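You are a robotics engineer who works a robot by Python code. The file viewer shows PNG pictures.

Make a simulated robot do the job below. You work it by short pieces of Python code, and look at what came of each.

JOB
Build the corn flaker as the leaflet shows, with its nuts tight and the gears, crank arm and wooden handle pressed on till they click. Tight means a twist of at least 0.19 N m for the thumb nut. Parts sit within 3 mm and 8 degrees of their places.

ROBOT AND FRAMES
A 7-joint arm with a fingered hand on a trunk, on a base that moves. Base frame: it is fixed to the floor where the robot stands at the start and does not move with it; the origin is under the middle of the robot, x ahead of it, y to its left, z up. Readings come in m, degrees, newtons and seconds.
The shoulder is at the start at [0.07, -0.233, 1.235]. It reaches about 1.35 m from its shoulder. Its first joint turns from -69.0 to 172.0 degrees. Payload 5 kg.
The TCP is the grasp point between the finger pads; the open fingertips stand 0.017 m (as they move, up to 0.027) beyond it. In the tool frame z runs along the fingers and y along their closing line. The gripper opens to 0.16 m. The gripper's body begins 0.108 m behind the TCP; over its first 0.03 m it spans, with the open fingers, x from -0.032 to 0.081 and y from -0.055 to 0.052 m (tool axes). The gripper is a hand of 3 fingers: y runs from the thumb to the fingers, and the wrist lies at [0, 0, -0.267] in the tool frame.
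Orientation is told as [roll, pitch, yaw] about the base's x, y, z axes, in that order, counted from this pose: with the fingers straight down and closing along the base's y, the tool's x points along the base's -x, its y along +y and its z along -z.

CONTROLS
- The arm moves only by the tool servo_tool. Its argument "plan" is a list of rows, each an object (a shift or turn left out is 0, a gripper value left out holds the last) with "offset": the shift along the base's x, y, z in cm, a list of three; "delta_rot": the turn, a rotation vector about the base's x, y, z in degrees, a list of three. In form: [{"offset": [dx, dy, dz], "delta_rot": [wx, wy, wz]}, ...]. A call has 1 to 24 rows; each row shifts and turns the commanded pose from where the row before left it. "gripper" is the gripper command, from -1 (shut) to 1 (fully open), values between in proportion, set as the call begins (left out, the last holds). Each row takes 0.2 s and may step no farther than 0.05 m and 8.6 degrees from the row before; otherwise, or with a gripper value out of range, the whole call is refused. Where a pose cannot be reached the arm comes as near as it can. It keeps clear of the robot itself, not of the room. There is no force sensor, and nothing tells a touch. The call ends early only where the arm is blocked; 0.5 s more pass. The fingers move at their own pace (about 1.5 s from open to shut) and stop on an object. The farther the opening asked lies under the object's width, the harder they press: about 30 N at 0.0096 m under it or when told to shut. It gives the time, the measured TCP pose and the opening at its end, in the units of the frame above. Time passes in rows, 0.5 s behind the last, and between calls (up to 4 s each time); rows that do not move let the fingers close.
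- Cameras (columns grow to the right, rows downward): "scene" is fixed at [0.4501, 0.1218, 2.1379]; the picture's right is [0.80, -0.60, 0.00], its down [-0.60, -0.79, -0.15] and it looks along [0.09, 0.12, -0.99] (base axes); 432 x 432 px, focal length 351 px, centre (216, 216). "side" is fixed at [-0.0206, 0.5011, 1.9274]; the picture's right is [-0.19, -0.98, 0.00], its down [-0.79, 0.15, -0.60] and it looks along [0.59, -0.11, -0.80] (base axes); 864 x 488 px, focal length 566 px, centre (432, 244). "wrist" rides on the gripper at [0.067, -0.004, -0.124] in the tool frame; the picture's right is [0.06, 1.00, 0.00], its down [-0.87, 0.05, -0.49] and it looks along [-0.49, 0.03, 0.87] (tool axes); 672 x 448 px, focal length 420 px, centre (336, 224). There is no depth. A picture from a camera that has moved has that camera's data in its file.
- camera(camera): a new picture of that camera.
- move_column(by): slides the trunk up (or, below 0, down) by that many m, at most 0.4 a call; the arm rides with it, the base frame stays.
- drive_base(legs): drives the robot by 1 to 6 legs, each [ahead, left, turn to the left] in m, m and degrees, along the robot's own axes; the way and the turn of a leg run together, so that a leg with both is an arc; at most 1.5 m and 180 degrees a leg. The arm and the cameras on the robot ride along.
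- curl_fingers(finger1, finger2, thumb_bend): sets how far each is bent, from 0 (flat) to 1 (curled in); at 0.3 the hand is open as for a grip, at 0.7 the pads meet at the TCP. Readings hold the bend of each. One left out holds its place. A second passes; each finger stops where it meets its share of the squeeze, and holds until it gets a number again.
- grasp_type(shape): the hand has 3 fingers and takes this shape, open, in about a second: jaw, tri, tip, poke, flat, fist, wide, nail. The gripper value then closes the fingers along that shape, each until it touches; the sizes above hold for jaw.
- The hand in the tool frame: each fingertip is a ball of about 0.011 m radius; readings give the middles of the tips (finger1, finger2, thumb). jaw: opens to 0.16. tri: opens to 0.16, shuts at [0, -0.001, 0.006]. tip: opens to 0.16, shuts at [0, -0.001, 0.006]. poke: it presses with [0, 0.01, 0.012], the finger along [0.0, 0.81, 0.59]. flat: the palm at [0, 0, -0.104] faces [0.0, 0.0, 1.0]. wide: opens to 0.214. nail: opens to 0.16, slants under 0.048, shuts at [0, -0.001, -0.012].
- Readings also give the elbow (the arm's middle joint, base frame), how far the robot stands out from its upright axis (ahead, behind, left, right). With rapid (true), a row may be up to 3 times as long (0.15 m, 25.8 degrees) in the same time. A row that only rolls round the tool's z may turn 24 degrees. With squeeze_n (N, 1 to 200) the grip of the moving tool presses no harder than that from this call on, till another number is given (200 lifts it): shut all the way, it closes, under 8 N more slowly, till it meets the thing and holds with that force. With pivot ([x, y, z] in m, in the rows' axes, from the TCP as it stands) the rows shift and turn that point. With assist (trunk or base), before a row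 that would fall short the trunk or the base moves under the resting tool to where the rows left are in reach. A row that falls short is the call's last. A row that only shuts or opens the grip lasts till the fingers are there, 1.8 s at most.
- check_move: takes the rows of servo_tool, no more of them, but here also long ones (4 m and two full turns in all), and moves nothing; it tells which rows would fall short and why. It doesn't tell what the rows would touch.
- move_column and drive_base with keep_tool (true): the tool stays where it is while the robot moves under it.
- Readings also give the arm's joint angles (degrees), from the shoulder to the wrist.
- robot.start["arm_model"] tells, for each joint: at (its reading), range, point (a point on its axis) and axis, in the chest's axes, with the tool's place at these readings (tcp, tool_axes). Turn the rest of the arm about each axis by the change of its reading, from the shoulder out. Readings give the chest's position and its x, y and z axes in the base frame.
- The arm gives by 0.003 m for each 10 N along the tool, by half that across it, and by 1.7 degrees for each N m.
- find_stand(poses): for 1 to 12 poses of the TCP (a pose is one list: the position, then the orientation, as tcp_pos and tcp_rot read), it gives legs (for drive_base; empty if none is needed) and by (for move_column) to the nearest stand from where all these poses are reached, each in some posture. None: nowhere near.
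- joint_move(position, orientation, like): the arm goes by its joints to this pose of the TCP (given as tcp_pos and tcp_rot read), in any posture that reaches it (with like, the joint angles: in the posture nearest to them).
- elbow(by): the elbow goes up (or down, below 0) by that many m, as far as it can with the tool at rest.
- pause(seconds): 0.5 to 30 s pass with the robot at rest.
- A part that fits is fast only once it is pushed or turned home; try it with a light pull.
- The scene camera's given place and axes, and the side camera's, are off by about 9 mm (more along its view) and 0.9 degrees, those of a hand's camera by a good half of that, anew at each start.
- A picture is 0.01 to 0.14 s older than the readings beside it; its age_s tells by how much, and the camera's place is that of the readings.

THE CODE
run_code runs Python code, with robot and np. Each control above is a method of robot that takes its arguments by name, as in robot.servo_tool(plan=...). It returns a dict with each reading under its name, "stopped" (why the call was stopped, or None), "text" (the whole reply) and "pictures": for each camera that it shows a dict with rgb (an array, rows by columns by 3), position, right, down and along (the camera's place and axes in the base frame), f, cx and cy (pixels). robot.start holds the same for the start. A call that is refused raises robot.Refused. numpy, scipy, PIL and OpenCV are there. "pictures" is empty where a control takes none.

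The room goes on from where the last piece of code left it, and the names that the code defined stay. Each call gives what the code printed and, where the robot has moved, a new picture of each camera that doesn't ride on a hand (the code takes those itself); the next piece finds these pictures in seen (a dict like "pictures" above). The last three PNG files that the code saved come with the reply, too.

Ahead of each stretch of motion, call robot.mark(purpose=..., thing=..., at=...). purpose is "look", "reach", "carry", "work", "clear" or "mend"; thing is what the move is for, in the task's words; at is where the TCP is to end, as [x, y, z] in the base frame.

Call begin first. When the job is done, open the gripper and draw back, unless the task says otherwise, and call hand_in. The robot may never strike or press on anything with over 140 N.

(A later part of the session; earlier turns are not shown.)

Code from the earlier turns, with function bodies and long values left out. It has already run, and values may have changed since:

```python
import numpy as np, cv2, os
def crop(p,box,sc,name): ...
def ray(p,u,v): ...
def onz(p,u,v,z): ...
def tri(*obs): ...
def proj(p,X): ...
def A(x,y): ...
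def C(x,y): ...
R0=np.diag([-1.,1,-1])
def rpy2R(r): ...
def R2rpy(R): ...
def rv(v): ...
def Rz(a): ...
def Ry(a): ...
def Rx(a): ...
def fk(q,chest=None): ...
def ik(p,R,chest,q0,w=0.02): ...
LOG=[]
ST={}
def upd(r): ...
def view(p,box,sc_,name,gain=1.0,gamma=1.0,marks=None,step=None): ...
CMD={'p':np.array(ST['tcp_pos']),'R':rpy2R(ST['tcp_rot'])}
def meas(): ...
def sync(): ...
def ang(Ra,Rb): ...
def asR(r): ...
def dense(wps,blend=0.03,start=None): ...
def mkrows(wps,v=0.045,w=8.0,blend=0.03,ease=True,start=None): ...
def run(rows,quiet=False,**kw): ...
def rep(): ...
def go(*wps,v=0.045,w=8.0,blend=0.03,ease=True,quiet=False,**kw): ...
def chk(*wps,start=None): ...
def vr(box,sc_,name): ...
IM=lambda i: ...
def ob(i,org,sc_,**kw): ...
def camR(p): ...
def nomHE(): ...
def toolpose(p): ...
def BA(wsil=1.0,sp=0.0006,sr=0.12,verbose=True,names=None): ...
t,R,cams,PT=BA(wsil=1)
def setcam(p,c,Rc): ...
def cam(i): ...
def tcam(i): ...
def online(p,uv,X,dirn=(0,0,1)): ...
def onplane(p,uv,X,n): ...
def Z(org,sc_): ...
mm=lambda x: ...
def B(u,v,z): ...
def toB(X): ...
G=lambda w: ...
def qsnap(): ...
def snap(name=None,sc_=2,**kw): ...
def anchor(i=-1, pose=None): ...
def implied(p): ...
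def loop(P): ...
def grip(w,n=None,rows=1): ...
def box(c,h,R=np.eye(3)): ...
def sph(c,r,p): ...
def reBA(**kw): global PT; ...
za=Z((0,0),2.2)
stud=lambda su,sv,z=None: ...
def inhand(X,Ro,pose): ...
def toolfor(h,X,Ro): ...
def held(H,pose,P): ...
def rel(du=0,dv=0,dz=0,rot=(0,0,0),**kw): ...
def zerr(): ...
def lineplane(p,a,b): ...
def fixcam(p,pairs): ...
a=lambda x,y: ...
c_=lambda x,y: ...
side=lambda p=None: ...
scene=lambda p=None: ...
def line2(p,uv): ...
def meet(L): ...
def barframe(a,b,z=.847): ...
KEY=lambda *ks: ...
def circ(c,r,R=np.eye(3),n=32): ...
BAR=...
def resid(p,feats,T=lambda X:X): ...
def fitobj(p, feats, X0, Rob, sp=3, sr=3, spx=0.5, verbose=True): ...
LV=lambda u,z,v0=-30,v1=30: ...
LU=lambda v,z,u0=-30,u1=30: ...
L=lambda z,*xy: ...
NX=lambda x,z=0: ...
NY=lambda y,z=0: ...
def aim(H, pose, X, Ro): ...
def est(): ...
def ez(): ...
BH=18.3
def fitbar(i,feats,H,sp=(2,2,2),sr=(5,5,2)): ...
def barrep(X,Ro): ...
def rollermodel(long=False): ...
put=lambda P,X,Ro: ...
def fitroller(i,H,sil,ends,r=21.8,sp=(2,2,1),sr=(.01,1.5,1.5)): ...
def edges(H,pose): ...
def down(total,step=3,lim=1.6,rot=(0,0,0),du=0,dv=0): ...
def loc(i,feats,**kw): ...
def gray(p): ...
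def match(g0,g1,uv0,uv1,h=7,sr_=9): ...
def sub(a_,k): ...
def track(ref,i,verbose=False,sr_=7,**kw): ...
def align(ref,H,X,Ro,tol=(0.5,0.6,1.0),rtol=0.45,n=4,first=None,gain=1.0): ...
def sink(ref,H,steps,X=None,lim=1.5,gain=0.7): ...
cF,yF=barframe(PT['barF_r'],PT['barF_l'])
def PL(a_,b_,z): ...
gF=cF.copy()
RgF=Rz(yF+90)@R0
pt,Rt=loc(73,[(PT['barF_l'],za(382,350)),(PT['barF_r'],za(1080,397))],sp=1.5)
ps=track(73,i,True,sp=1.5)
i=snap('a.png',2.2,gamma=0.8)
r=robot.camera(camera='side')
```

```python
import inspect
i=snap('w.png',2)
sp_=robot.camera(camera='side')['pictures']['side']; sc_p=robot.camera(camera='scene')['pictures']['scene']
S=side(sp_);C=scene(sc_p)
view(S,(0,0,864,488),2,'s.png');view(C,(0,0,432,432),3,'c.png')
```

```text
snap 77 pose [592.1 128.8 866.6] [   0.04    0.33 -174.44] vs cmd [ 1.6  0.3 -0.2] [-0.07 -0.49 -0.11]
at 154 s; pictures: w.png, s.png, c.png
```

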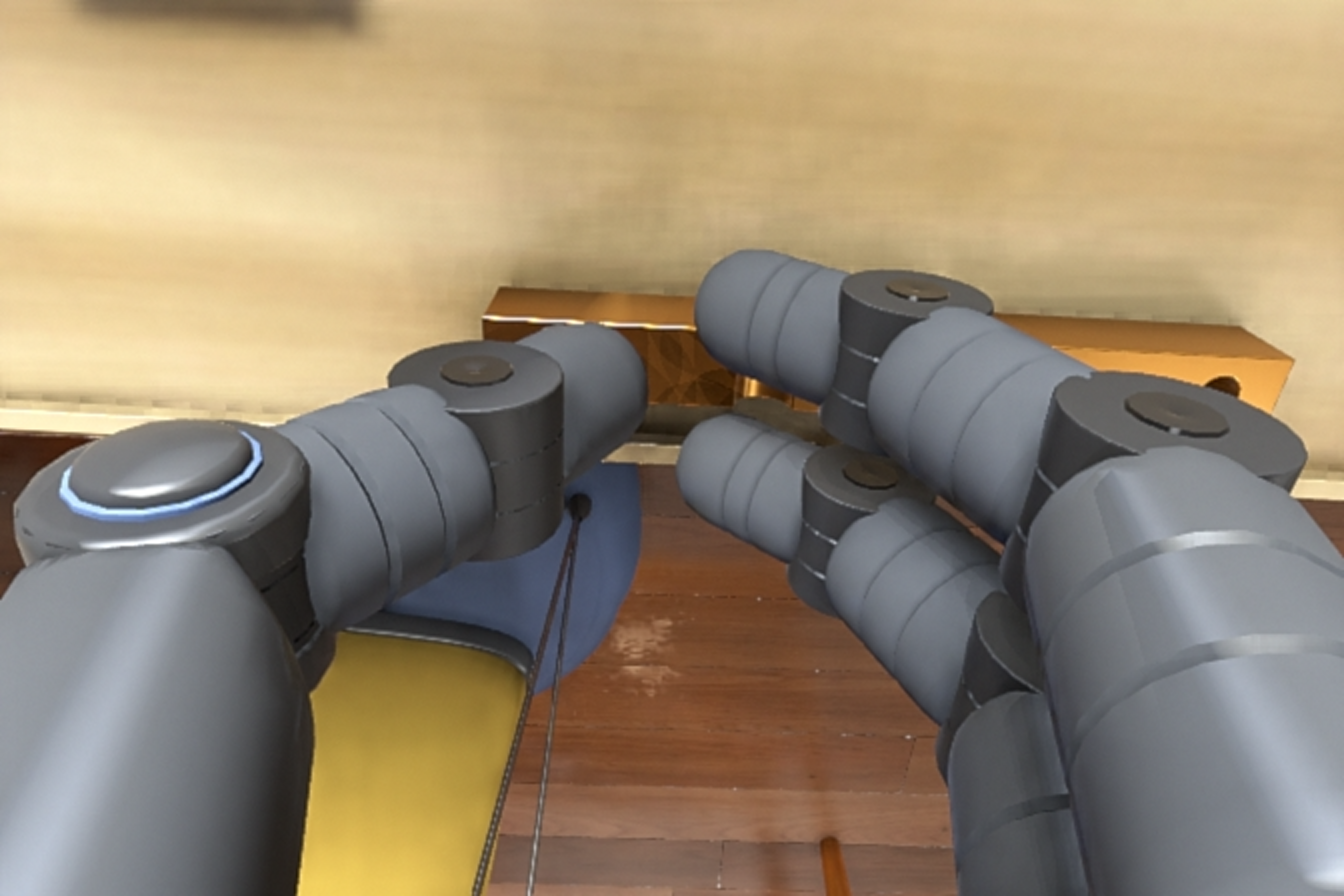

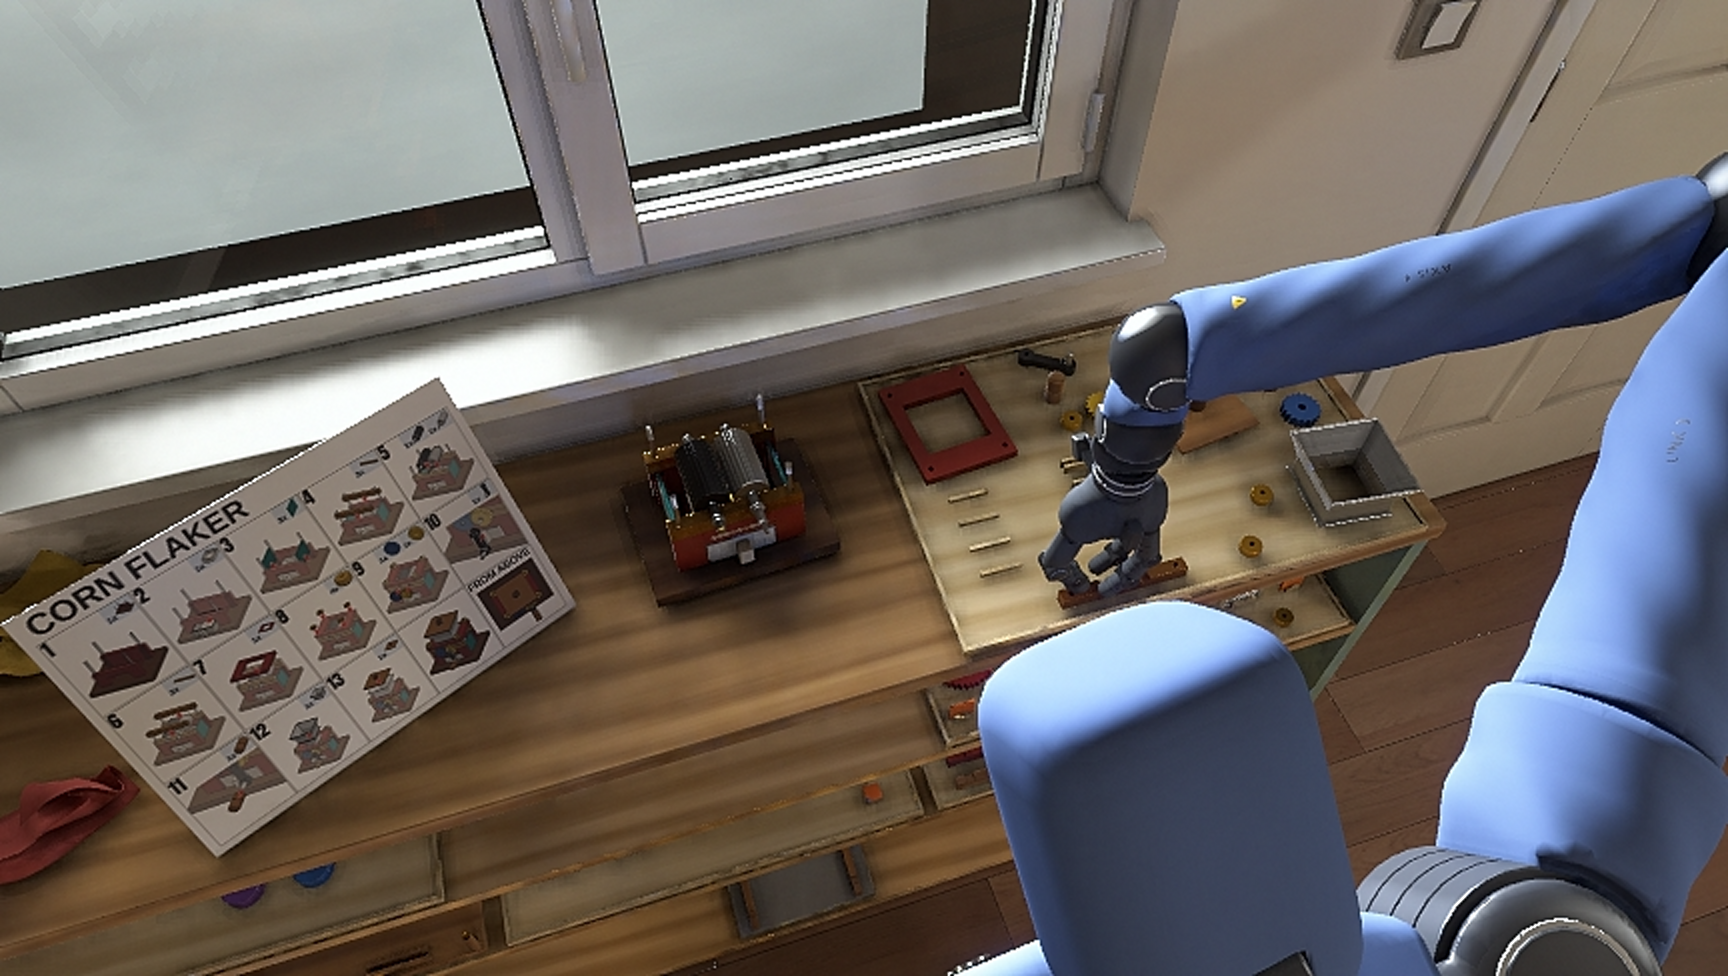

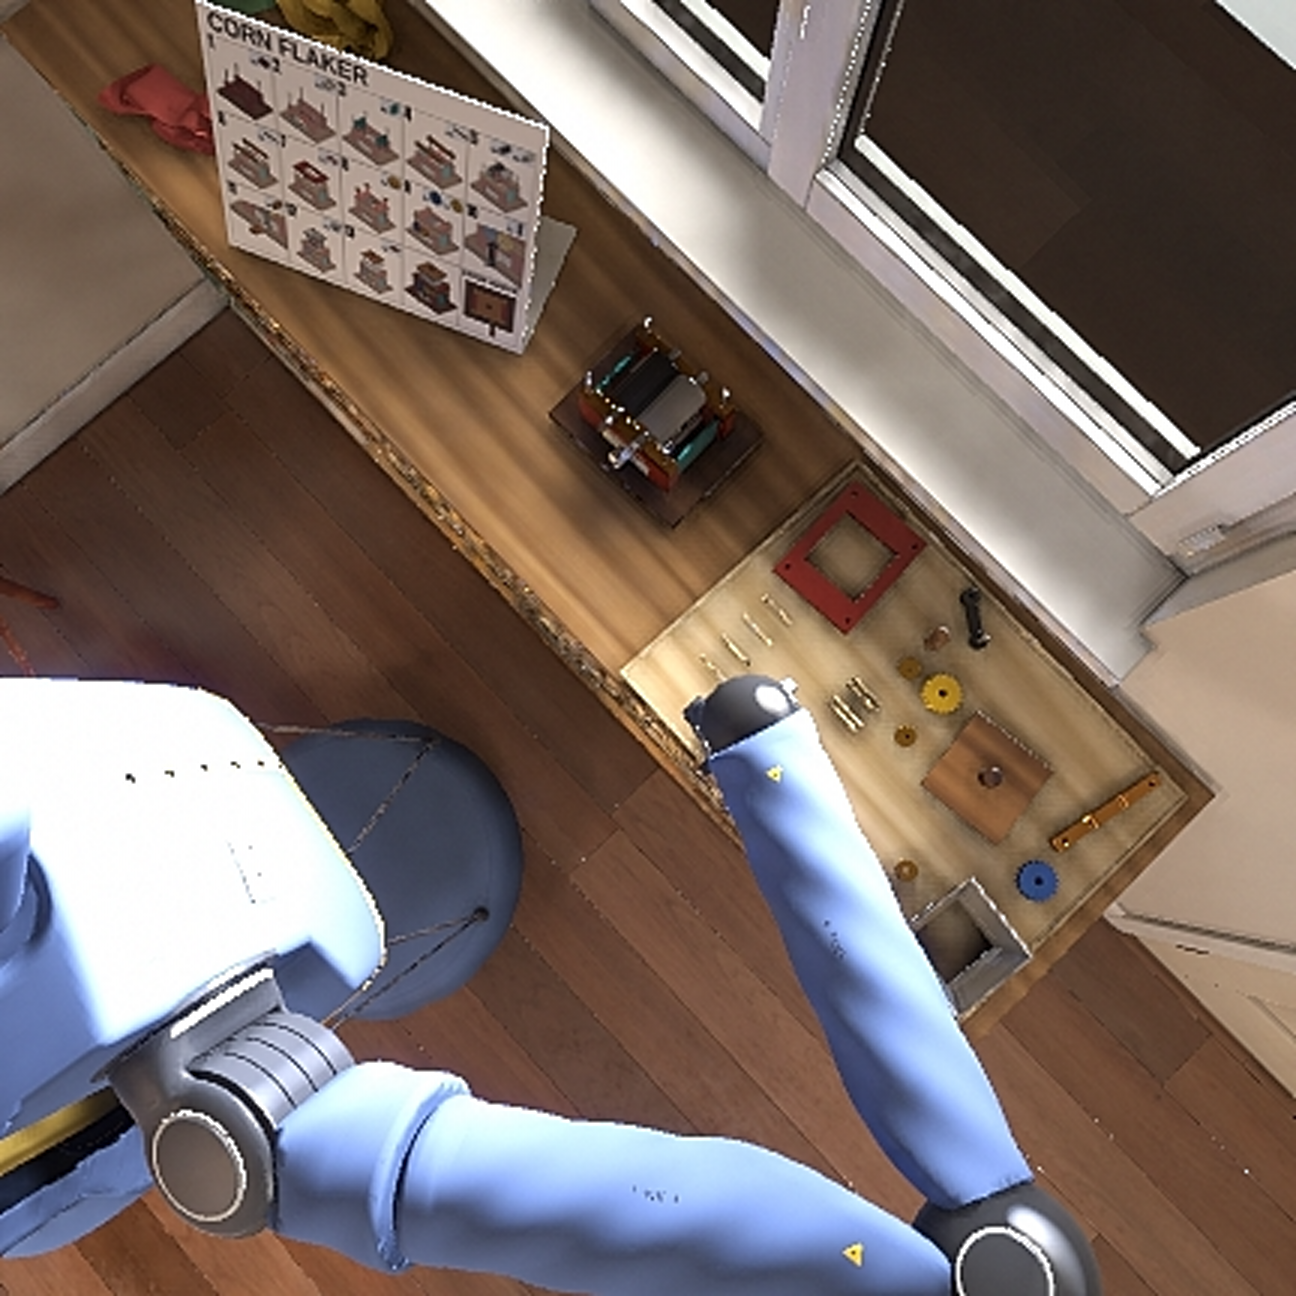

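```python
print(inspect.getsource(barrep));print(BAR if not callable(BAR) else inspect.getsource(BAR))
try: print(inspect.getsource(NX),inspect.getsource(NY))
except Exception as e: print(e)
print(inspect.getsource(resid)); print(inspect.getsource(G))
p=cam(77)
for nm,uv,z in [('LT',(486,318),.8473),('LB',(498,289),.829),('RT',(1294,360),.8473),('RB',(1243,327),.829),('hole',(1222,385),.8473),('rim1',(100,412),.829),('rim2',(1320,480),.829),('rim1t',(100,430),.836),('rim2t',(1320,497),.836)]:
    print(nm,mm(onz(p,uv[0]/2,uv[1]/2,z)))
print(ST['fingertips'],ST['bend'])
print(robot.start['arm_model'])
```

```text
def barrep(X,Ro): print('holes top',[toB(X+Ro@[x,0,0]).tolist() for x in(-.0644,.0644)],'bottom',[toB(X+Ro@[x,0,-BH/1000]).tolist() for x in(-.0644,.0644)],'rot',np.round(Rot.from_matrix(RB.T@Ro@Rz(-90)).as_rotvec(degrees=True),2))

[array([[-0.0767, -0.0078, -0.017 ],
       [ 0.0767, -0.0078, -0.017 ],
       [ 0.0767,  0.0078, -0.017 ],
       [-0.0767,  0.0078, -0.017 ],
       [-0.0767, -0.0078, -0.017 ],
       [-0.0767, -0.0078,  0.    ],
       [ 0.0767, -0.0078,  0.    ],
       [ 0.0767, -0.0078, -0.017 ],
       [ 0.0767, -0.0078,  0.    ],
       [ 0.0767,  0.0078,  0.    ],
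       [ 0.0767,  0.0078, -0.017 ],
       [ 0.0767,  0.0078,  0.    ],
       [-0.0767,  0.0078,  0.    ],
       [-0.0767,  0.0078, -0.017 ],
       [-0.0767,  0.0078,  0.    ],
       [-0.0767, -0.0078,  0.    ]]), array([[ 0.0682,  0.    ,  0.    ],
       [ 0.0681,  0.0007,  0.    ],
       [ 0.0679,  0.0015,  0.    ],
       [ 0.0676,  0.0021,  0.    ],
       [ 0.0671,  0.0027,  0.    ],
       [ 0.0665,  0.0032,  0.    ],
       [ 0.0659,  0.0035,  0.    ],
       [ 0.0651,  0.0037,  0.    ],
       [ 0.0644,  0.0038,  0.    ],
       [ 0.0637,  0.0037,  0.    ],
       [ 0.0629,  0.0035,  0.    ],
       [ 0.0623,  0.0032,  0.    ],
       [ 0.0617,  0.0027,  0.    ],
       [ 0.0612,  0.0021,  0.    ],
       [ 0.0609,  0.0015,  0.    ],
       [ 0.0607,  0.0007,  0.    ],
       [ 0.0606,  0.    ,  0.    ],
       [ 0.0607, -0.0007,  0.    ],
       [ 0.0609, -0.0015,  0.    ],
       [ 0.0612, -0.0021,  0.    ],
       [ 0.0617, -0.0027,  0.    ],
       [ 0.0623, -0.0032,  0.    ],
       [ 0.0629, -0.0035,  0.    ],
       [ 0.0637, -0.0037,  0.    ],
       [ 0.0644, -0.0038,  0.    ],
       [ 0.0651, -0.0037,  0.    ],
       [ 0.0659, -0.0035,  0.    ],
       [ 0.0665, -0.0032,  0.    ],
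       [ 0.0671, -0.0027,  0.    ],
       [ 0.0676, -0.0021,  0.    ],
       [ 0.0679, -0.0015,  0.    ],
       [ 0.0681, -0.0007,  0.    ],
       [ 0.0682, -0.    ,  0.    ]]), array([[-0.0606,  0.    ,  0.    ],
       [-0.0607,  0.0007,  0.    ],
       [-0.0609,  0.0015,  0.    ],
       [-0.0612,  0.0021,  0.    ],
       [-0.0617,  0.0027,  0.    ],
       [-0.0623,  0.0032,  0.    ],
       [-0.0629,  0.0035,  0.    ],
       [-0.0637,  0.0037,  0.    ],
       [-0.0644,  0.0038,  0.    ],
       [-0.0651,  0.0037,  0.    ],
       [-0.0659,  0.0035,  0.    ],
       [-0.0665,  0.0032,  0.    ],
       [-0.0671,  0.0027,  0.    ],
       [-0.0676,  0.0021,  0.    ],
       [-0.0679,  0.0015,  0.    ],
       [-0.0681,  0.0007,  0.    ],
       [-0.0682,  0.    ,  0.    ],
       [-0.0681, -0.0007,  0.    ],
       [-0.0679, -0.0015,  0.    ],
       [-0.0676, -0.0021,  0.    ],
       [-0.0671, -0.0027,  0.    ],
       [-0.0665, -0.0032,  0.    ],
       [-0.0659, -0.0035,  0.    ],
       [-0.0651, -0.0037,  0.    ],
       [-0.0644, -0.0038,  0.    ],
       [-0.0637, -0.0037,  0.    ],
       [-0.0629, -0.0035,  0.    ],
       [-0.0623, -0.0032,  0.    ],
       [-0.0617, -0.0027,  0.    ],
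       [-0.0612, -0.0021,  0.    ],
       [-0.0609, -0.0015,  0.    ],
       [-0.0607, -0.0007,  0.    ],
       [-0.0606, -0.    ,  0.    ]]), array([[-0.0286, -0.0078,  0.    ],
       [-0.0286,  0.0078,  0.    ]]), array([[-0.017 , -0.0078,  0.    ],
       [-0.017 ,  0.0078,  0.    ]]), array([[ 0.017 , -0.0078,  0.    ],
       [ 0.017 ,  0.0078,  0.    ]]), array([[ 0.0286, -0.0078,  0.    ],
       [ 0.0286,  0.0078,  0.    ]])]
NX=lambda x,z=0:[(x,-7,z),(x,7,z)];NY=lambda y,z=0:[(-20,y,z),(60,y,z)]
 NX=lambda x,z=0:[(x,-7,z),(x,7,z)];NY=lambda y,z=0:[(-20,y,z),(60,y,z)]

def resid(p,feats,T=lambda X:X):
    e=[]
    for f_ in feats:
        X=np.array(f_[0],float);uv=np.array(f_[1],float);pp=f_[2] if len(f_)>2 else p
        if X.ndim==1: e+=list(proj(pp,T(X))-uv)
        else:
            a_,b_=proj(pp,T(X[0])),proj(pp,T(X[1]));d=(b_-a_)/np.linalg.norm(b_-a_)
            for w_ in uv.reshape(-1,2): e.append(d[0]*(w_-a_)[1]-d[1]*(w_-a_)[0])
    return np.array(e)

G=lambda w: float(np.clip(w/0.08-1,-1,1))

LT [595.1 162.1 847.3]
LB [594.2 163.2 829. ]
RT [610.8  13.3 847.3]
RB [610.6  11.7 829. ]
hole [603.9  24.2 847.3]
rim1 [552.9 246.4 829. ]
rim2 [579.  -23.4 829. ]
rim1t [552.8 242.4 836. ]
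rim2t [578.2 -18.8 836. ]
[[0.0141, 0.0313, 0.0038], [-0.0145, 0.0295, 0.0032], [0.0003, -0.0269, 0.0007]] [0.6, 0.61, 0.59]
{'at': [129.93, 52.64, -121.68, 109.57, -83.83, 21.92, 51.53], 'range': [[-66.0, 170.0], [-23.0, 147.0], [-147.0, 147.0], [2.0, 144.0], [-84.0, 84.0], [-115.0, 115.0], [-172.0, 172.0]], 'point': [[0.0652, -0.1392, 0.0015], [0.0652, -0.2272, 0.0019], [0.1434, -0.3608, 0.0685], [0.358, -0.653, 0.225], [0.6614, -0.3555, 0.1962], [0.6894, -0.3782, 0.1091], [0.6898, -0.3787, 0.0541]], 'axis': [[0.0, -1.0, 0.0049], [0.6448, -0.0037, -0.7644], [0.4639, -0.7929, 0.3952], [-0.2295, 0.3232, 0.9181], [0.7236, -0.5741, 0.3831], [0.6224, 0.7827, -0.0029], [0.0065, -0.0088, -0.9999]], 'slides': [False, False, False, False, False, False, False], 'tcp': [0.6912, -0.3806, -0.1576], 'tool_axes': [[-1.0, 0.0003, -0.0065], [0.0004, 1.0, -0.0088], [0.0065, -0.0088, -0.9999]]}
at 154 s; pictures: none, as the robot has not moved
```

```python
p=cam(77)
a=view(p,(220,125,380,245),8,'a.png',gamma=0.9)
b=view(p,(560,145,672,265),8,'b.png',gamma=0.9)
c=view(p,(0,180,100,240),8,'c.png',gamma=1.2)
```

```text
at 154 s; pictures: a.png, b.png, c.png
```

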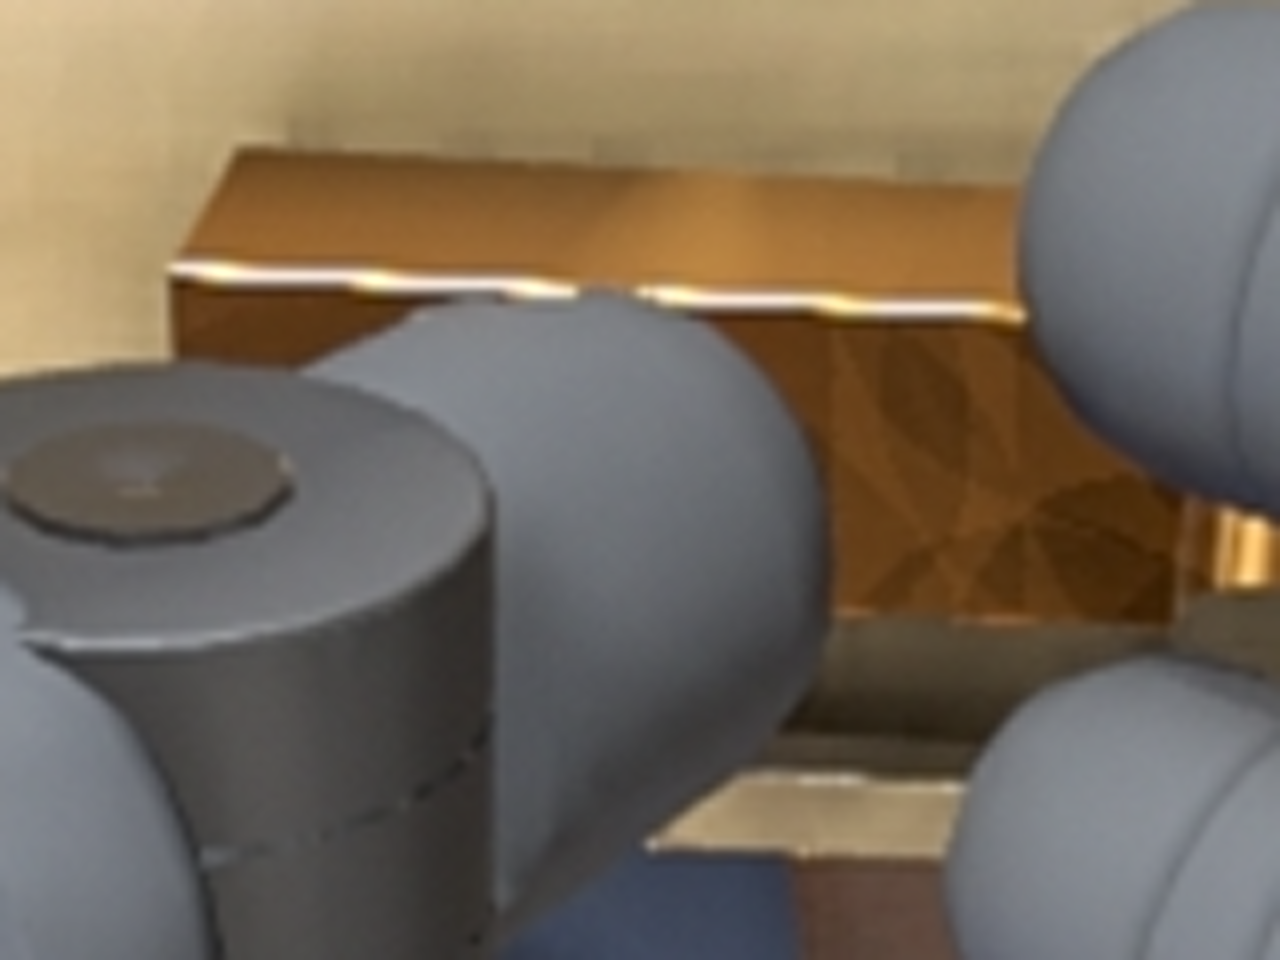

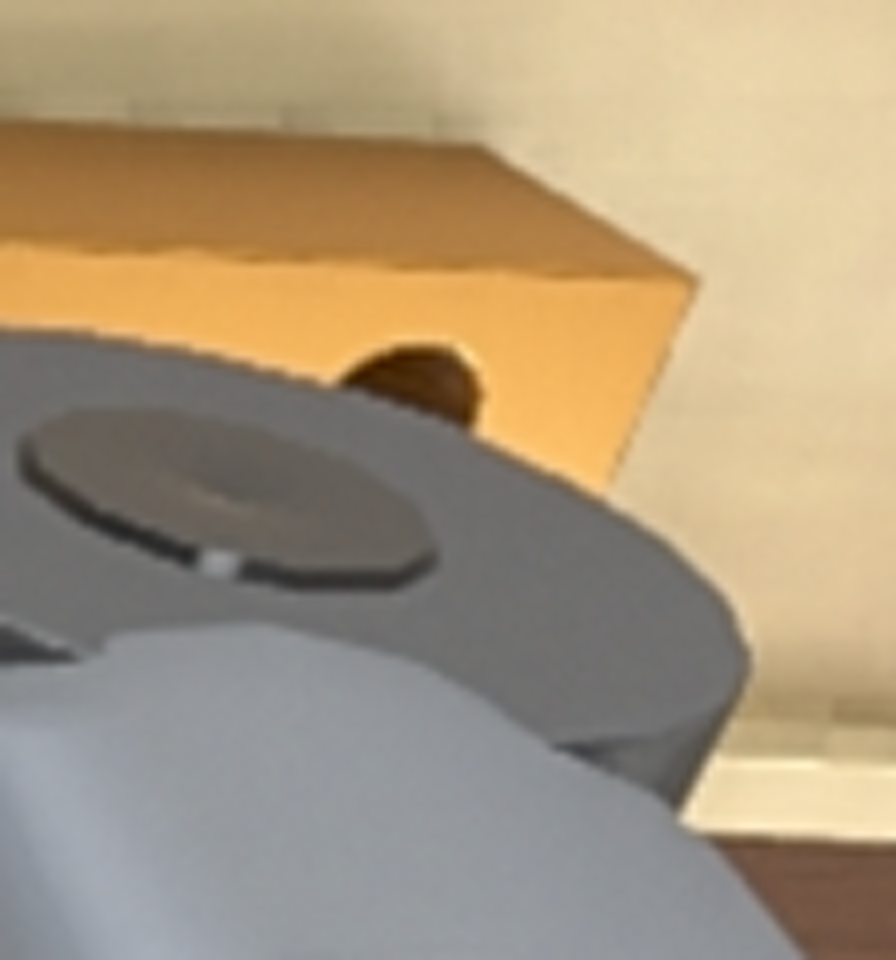

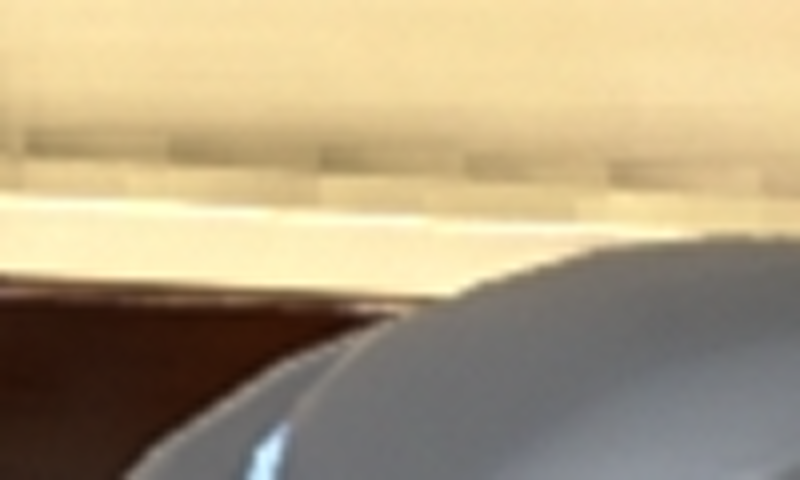

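```python
z1=Z((220,125),8);z2=Z((560,145),8)
hl,hw=76.7,7.85
# bar axes: x along yaw 96 (to +y), y = toward -x ; origin top centre
feats=[((hl,-hw,0),z1(170,268)),((hl,-hw,-BH),z1(238,149)),((-hl,-hw,0),z2(700,280)),((-hl,-hw,-BH),z2(482,147)),
 ([(-20,hw,0),(60,hw,0)],z1(1000,620)),([(-hl,-7,0),(-hl,7,0)],z2(610,485))]
Xb,Rb=fitobj(cam(77),feats,np.array([.5951,.0869,.8473]),Rz(96),sp=(5,5,5),sr=(0.1,0.1,3))
print(mm(Xb),R2rpy(Rb@R0))
p=cam(77)
f=onz(p,*z1(900,738),.829);print('rim foot',mm(f))
n=Rz(5.5)@np.array([1,0,0.])
t=onplane(p,*z1(900,783),f,n) if 'u,v' in inspect.getsource(onplane) else onplane(p,z1(900,783),f,n)
print('rim top',mm(t),mm(onz(p,*z1(900,858),t[2])))
print('bar-local',mm(Rb.T@(f-Xb)),mm(Rb.T@(t-Xb)))
```

```text
fit corr [-0.62  1.03 -2.61  0.01  0.01  0.  ] res [-0.1  0.4  0.2 -0.5  0.4  0.3 -0.9 -0.4 -0.   0.2]
[594.1  86.2 844.7] [ 0.0134  0.014  96.0014]
rim foot [566.9 125.  829. ]
rim top [566.9 125.  834.1] [562.3 124.2 834.1]
bar-local [ 41.5  23.  -15.7] [ 41.4  23.  -10.6]
at 154 s; pictures: none, as the robot has not moved
```

```python
barF=(Xb.copy(),Rz(96))
anchor(77)
def BL(bar,x,y,z): 
    P=bar[0]+bar[1]@np.array([x,y,0])/1000;P[2]=z/1000;return P
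tgt=BL(barF,0,-14,876)
robot.mark(purpose='mend',thing='upper bar (front)',at=tgt.tolist())
rows=mkrows([(np.array([.594,.126,.890]),178),(BL(barF,5,-12,892),112),(tgt,96)],0.045,14.0,0.015,True)
for r_ in rows: print(np.round(r_['offset'],2),np.round(r_['delta_rot'],1))
rows[2]['gripper']=G(0.047)
try:
    run(rows)
    print(mm(ST['fingertips']).tolist(),ST['bend'])
    i=snap('w.png',2)
except robot.Refused as e: print('refused',e)
```

```text
[ 0.18 -0.28  2.07] [ 0.   0.3 -7.3]
[ 0.22 -0.6   0.31] [  0.   0. -12.]
[ 0.23 -0.68  0.04] [  0.    0.  -13.4]
[ 0.23 -0.68  0.04] [  0.    0.  -13.4]
[ 0.23 -0.68  0.04] [  0.    0.  -13.4]
[ 0.23 -0.67 -0.01] [  0.    0.  -13.4]
[ 0.17 -0.34 -0.95] [  0.    0.  -10.7]
[ 0.09 -0.18 -0.6 ] [ 0.  0. -6.]
refused a row must be an object with the names that the interface gives
at 154 s; pictures: none, as the robot has not moved
```

```python
rows=mkrows([(np.array([.594,.126,.890]),178),(BL(barF,5,-12,892),112),(tgt,96)],0.045,14.0,0.015,True)
run(rows[:1],quiet=True)
run(rows[1:],gripper=G(0.047))
print(mm(ST['fingertips']).tolist(),ST['bend'])
i=snap('w.png',2,marks=put(BAR,Xb,Rb))
```

```text
Traceback (most recent call last):
  File "code87", line 3, in <module>
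    run(rows[1:],gripper=G(0.047))
    ~~~^^^^^^^^^^^^^^^^^^^^^^^^^^^
  File "code6", line 46, in run
    r=upd(robot.servo_tool(plan=rr,**kw))
          ~~~~~~~~~~~~~~~~^^^^^^^^^^^^^^
Refused: row 1 steps farther than a row can; nothing moved
at 155 s; pictures: scene, side
```

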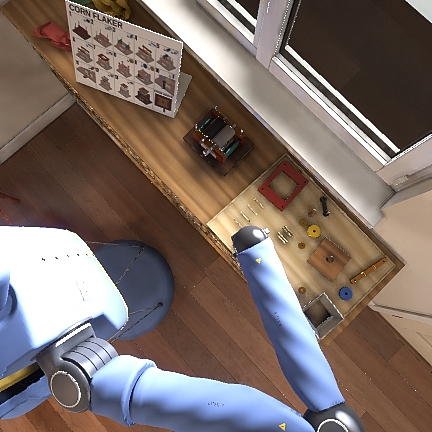

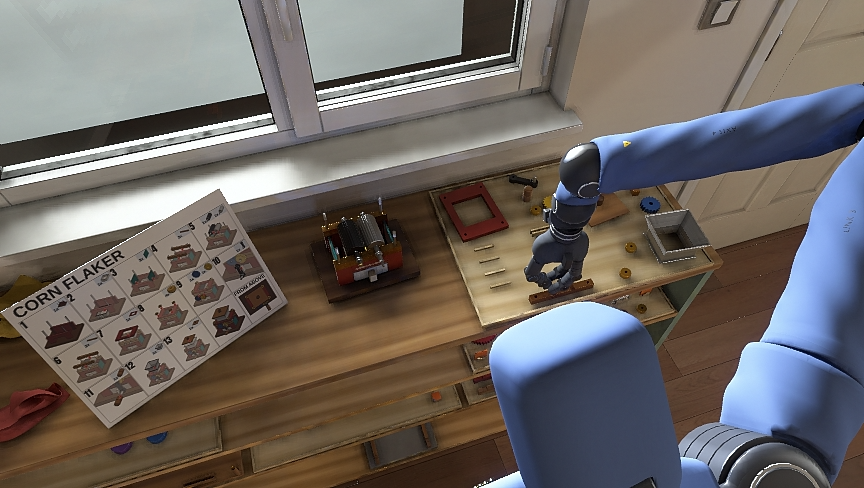

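```python
go((BL(barF,5,-12,890),110),(tgt,96),w=8.4,blend=0.015,gripper=G(0.047))
print(mm(ST['fingertips']).tolist(),ST['bend'])
i=snap('w.png',2,marks=put(BAR,Xb,Rb))
```

```text
t 157.3 tcp [0.6059 0.0862 0.8752] [0.0, -0.3, 95.8] err mm [-2.2 -1.4 -0.8] deg [ 0.3   0.03 -0.2 ] w 0.0464 q [114.6, 48.3, -122.4, 126.7, -69.6, 4.9, -21.0]
[[15.4, 33.8, 7.8], [-15.1, 35.0, 6.0], [0.3, -34.2, 4.8]] [0.58, 0.58, 0.58]
snap 78 pose [606.7  85.4 876. ] [-0.02 -0.31 95.79] vs cmd [-1.3 -2.2 -0. ] [ 0.31  0.02 -0.21]
at 157 s; pictures: scene, side, w.png
```

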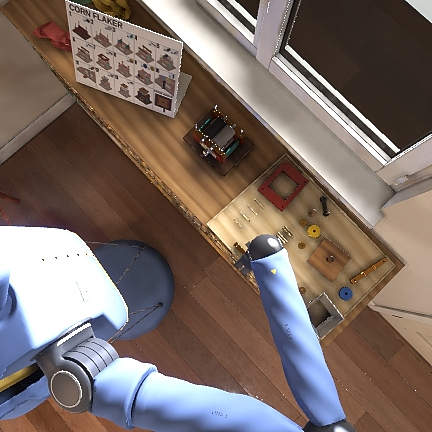

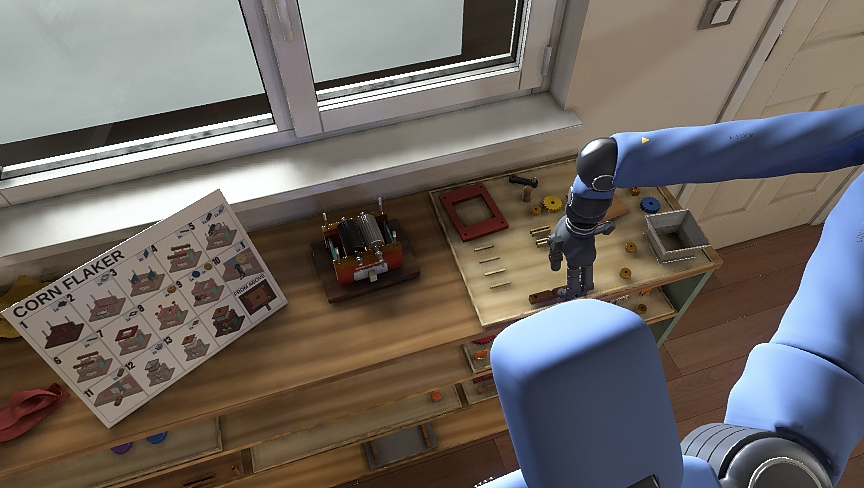

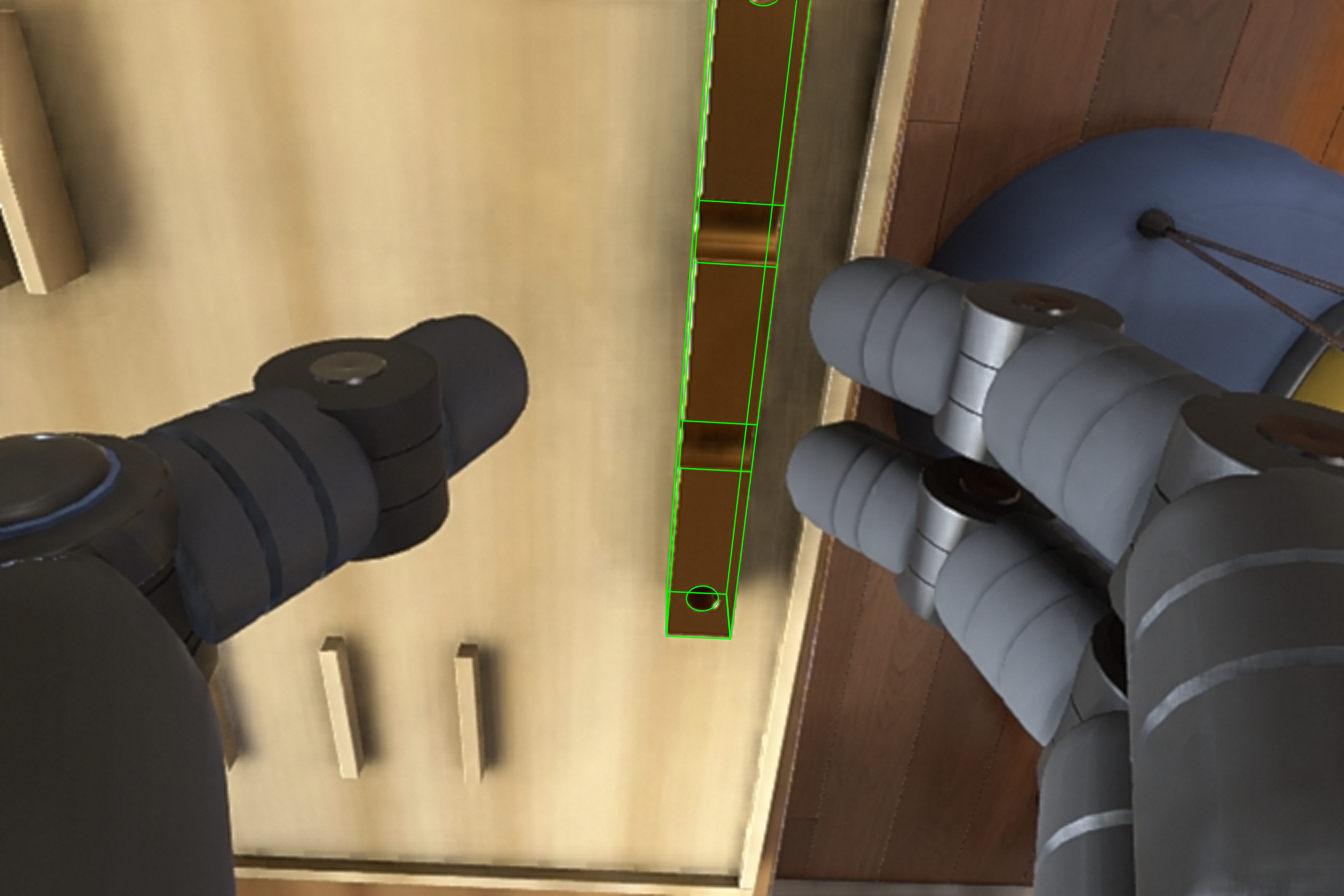

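```python
FL=826.4
robot.mark(purpose='reach',thing='upper bar (front)',at=BL(barF,0,-13.5,849).tolist())
anchor(78)
go((BL(barF,0,-13.5,849.2),CMD['R']),v=0.02)
print(mm(ST['fingertips']).tolist(),ST['bend'])
i=snap('w.png',2,marks=put(BAR,Xb,Rb))
pt,Rt=toolpose(LOG[i])
print([mm(Rb.T@(pt+Rt@t-Xb)).tolist() for t in np.array(ST['fingertips'])])
```

```text
t 158.2 tcp [0.6061 0.089  0.8501] [0.0, -0.2, 95.9] err mm [-1.5  1.4  0.9] deg [-0.11  0.    0.11] w 0.0464 q [112.7, 47.4, -123.7, 126.1, -67.7, 2.6, -21.2]
[[15.4, 33.8, 7.8], [-15.1, 35.0, 6.0], [0.3, -34.2, 4.8]] [0.58, 0.58, 0.58]
snap 79 pose [607.   88.4 849.7] [-0.01 -0.25 95.9 ] vs cmd [-0.5  0.8  0.5] [-0.05 -0.    0.11]
[[-14.4, 20.8, -2.9], [16.1, 21.9, -0.9], [0.6, -47.2, 0.2]]
at 158 s; pictures: scene, side, w.png
```

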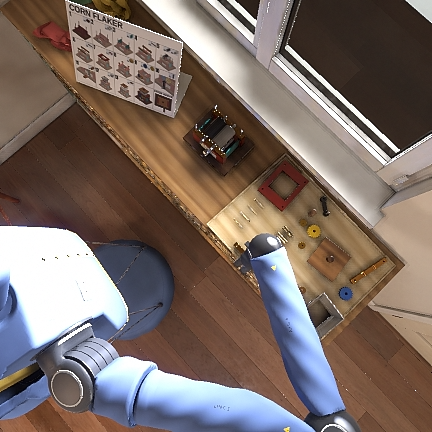

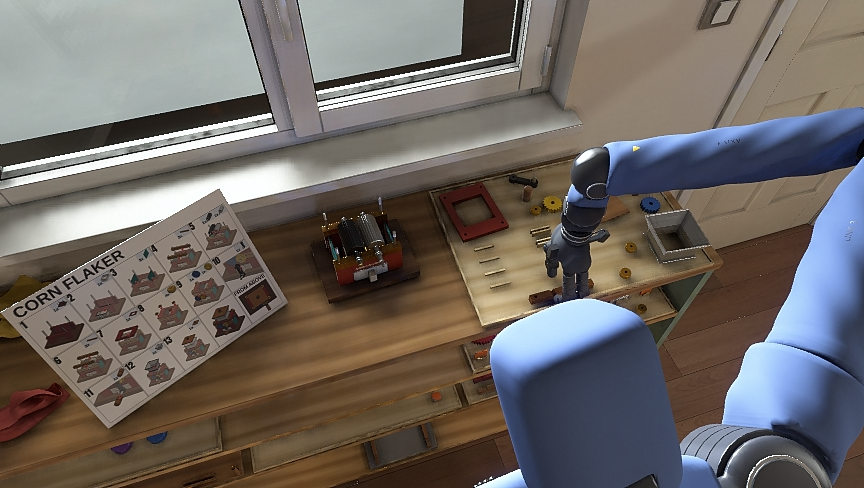

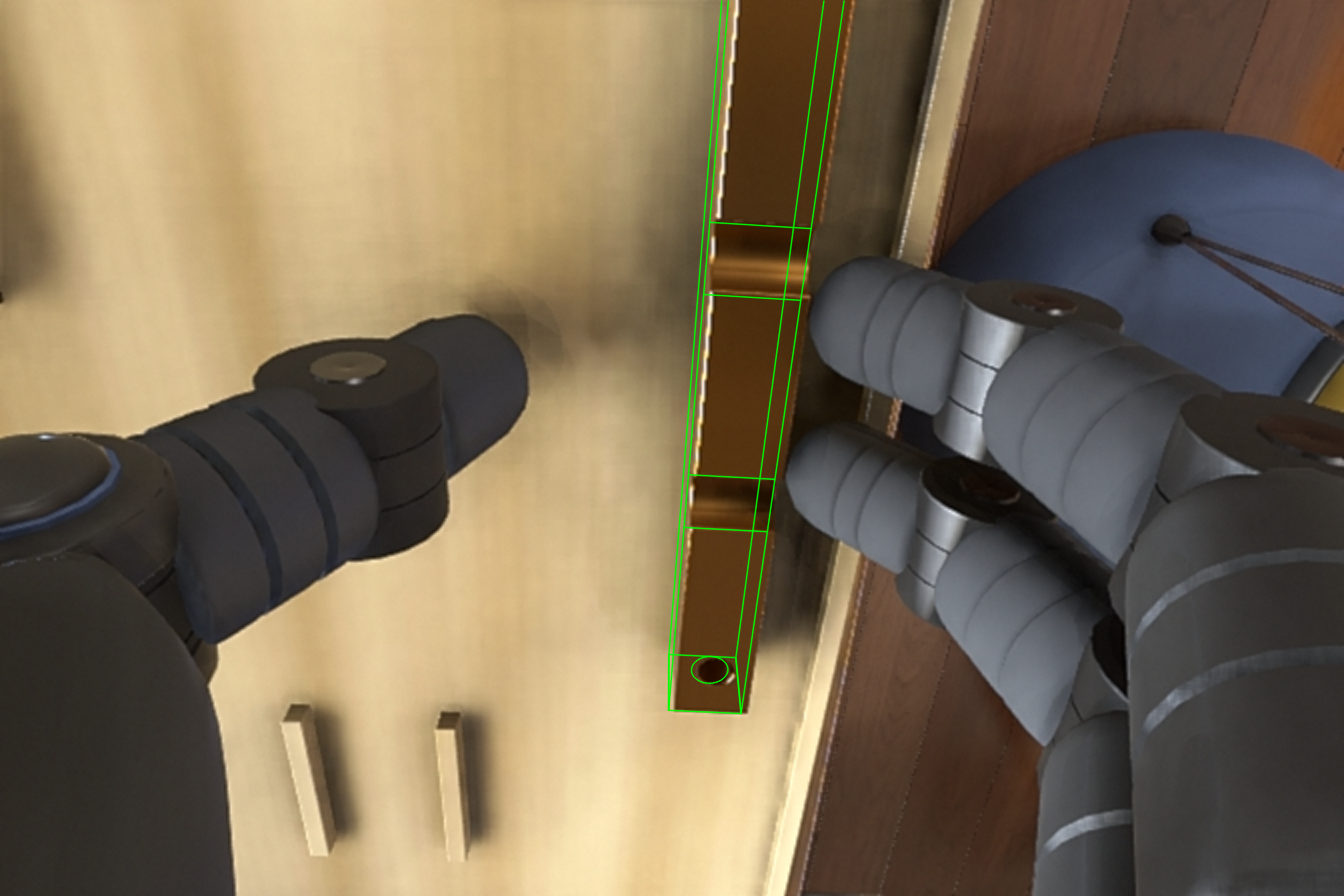

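```python
def roll(bar,steps,sgn=-1):
    f=bar[1]@np.array([0,sgn,0.])
    return run([{'offset':((f*a_+np.array([0,0,b_]))/10).tolist()} for a_,b_ in steps])
robot.mark(purpose='work',thing='upper bar (front): roll it over',at=(CMD['p']+Rb@[0,-.019,.010]).tolist())
roll(barF,[(1.5,0.5),(2.5,2.7),(3,3),(3,2.2),(3,1.3),(3,0.6),(3,0)])
i=snap('w.png',2,marks=put(BAR,Xb,Rb))
```

```text
t 160.0 tcp [0.626  0.09   0.8595] [0.1, -0.2, 95.9] err mm [-0.5  0.4  0. ] deg [-0.12  0.1   0.11] w 0.0472 q [113.0, 46.7, -123.0, 123.7, -68.3, 4.3, -22.5]
snap 80 pose [626.9  89.7 859.6] [ 0.07 -0.25 95.91] vs cmd [0.4 0.1 0.1] [-0.06  0.08  0.12]
at 160 s; pictures: scene, side, w.png
```

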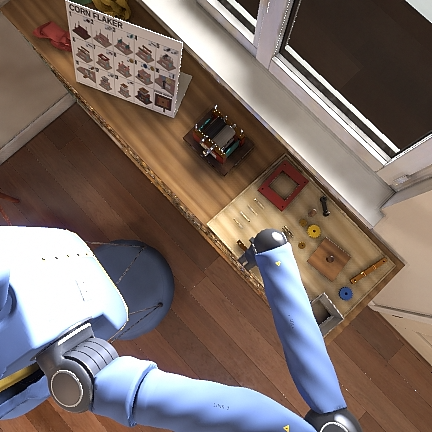

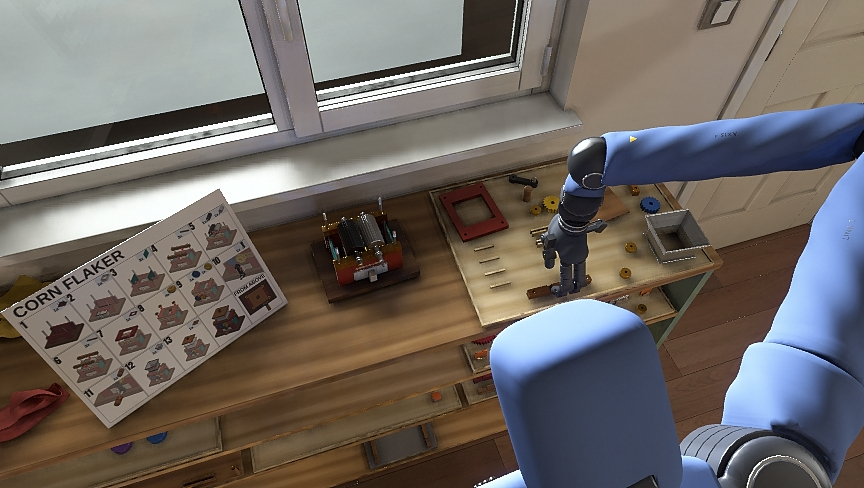

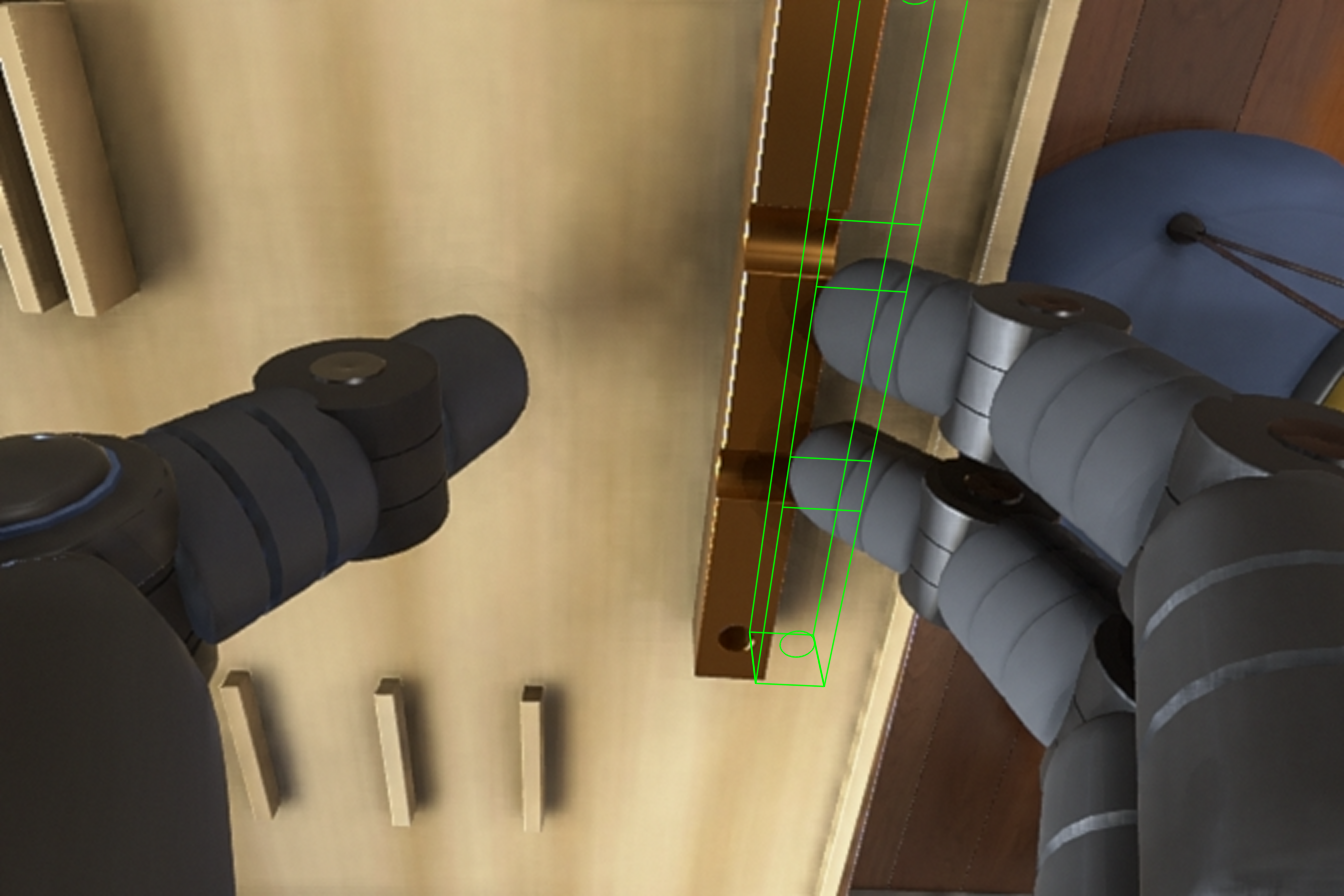

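```python
import time
def sim2d(w,h,path,n=300,seed=0,r=12.,T=None,mut=(0.15,0.45),muf=(0.6,1.4),ex=1.0,ez_=0.8,dt=4e-4,ret=False):
    # path: array [m,k,2] ball centre relative to the leading top edge (+r in z); mm, N, kg
    path=np.asarray(path,float);m_,k,_=path.shape;g=np.random.default_rng(seed)
    T_=lambda a:np.tile(a,m_)
    mt=T_(g.uniform(*mut,n));mf=T_(g.uniform(*muf,n));M=T_(g.uniform(0.15,0.4,n))
    kx=T_(g.uniform(2,6,n));kz=T_(g.uniform(1.2,3,n));ox=T_(g.normal(0,ex,n));oz=T_(g.normal(0,ez_,n))
    P=np.repeat(path,n,0)+np.stack([ox,oz+h+r],1)[:,None,:];N=len(mt)
    x=np.full(N,-w/2);z=np.full(N,h/2);a=np.zeros(N);vx=np.zeros(N);vz=np.zeros(N);va=np.zeros(N)
    I=M*(w*w+h*h)/12;bx=P[:,0,0].copy();bz=P[:,0,1].copy();ux=np.zeros(N);uz=np.zeros(N);mb=0.1
    C=np.array([[w/2,-h/2],[-w/2,-h/2],[w/2,h/2],[-w/2,h/2]]);ft=np.zeros((4,N));ff=np.zeros(N);kc=40.;cc=0.04;Fm=np.zeros(N)
    T=T or 0.3*(k-1)
    for s in range(int((T+0.25)/dt)):
        t=min(s*dt/T,0.99999)*(k-1);j=int(t);f=t-j;tx=P[:,j,0]*(1-f)+P[:,j+1,0]*f;tz=P[:,j,1]*(1-f)+P[:,j+1,1]*f
        c,sn=np.cos(a),np.sin(a);Fx=np.zeros(N);Fz=-M*9.81;Tq=np.zeros(N)
        for q in range(4):
            rx=c*C[q,0]-sn*C[q,1];rz=sn*C[q,0]+c*C[q,1];pen=-(z+rz)
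            nn=np.maximum(0,kc*pen-cc*(vz+va*rx))*(pen>0);vt=vx-va*rz
            ft[q]=np.clip(ft[q]-kc*vt*dt,-mt*nn,mt*nn);tt=np.clip(ft[q]-0.02*vt,-mt*nn,mt*nn)
            Fx+=tt;Fz=Fz+nn;Tq+=rx*nn-rz*tt
        lx=c*(bx-x)+sn*(bz-z);lz=-sn*(bx-x)+c*(bz-z);qx=np.clip(lx,-w/2,w/2);qz=np.clip(lz,-h/2,h/2)
        d=np.hypot(lx-qx,lz-qz)+1e-9;nx_=(c*(lx-qx)-sn*(lz-qz))/d;nz_=(sn*(lx-qx)+c*(lz-qz))/d;pen=r-d
        rx=c*qx-sn*qz;rz=sn*qx+c*qz;wx=ux-(vx-va*rz);wz=uz-(vz+va*rx)
        nn=np.maximum(0,20*pen-0.02*(wx*nx_+wz*nz_))*(pen>0);vt=wx*nz_-wz*nx_
        ff=np.clip(ff-20*vt*dt,-mf*nn,mf*nn);gx=nn*nx_+ff*nz_;gz=nn*nz_-ff*nx_;Fm=np.maximum(Fm,nn)
        Fx-=gx;Fz=Fz-gz;Tq-=rx*gz-rz*gx
        ux+=(kx*(tx-bx)-0.1*ux+gx)/mb*1000*dt;uz+=(kz*(tz-bz)-0.1*uz+gz)/mb*1000*dt;bx+=ux*dt;bz+=uz*dt
        vx+=Fx/M*1000*dt;vz+=Fz/M*1000*dt;va+=Tq/I*1000*dt;x+=vx*dt;z+=vz*dt;a+=va*dt
    A=-np.degrees(a).reshape(m_,n);ok=(A>np.degrees(np.arctan2(w,h))+8)&(A<120)
    if ret: return ok,A,x.reshape(m_,n),mt[:n],mf[:n],ox[:n],oz[:n],Fm.reshape(m_,n)
    return ok.mean(1)
t0=time.time()
cands=[];lab=[]
for x0 in(0,2,4):
  for pr in(2.5,4.5):
    for dn in(0,3,6):
        cands.append([(x0,3),(x0,-pr),(x0+6,-pr-dn*0.2),(x0+12,-pr-dn*0.55),(x0+18,-pr-dn)]);lab.append((x0,pr,dn))
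r1=sim2d(15.7,18.3,cands,n=100);r2=sim2d(18.3,15.7,cands,n=100)
for l,a_,b_ in zip(lab,r1,r2): print(l,a_,b_)
print(time.time()-t0)
```

```text
(0, 2.5, 0) 0.68 0.41
(0, 2.5, 3) 0.92 0.74
(0, 2.5, 6) 0.97 0.86
(0, 4.5, 0) 1.0 0.94
(0, 4.5, 3) 1.0 0.96
(0, 4.5, 6) 1.0 0.97
(2, 2.5, 0) 0.22 0.15
(2, 2.5, 3) 0.79 0.63
(2, 2.5, 6) 0.91 0.87
(2, 4.5, 0) 0.9 0.79
(2, 4.5, 3) 1.0 0.99
(2, 4.5, 6) 1.0 1.0
(4, 2.5, 0) 0.02 0.01
(4, 2.5, 3) 0.26 0.2
(4, 2.5, 6) 0.51 0.46
(4, 4.5, 0) 0.38 0.22
(4, 4.5, 3) 0.91 0.76
(4, 4.5, 6) 0.93 0.85
7.280795335769653
at 160 s; pictures: none, as the robot has not moved
```

```python
pth=[(1,3),(1,-4.5),(7,-5.2),(13,-6.5),(18,-8)]
for w_,h_ in((15.7,18.3),(18.3,15.7)):
    ok,A,x,mt,mf,ox,oz,Fm=sim2d(w_,h_,[pth],n=600,ret=True)
    print(ok.mean(),np.percentile(A,[1,10,50,90,99]).round(0),np.percentile(x,[1,10,50,90,99]).round(1),np.percentile(Fm,[10,50,99]).round(1))
view(cam(80),(320,0,480,360),4,'a.png',gamma=0.8)
```

```text
0.9966666666666667 [53. 55. 74. 90. 90.] [-8.2 -5.2 -0.2  3.   3.5] [ 5.1  7.9 13. ]
0.97 [12. 61. 82. 90. 90.] [-9.1 -5.4 -0.2  2.7  5. ] [ 5.2  7.9 12.9]
at 160 s; pictures: a.png
```

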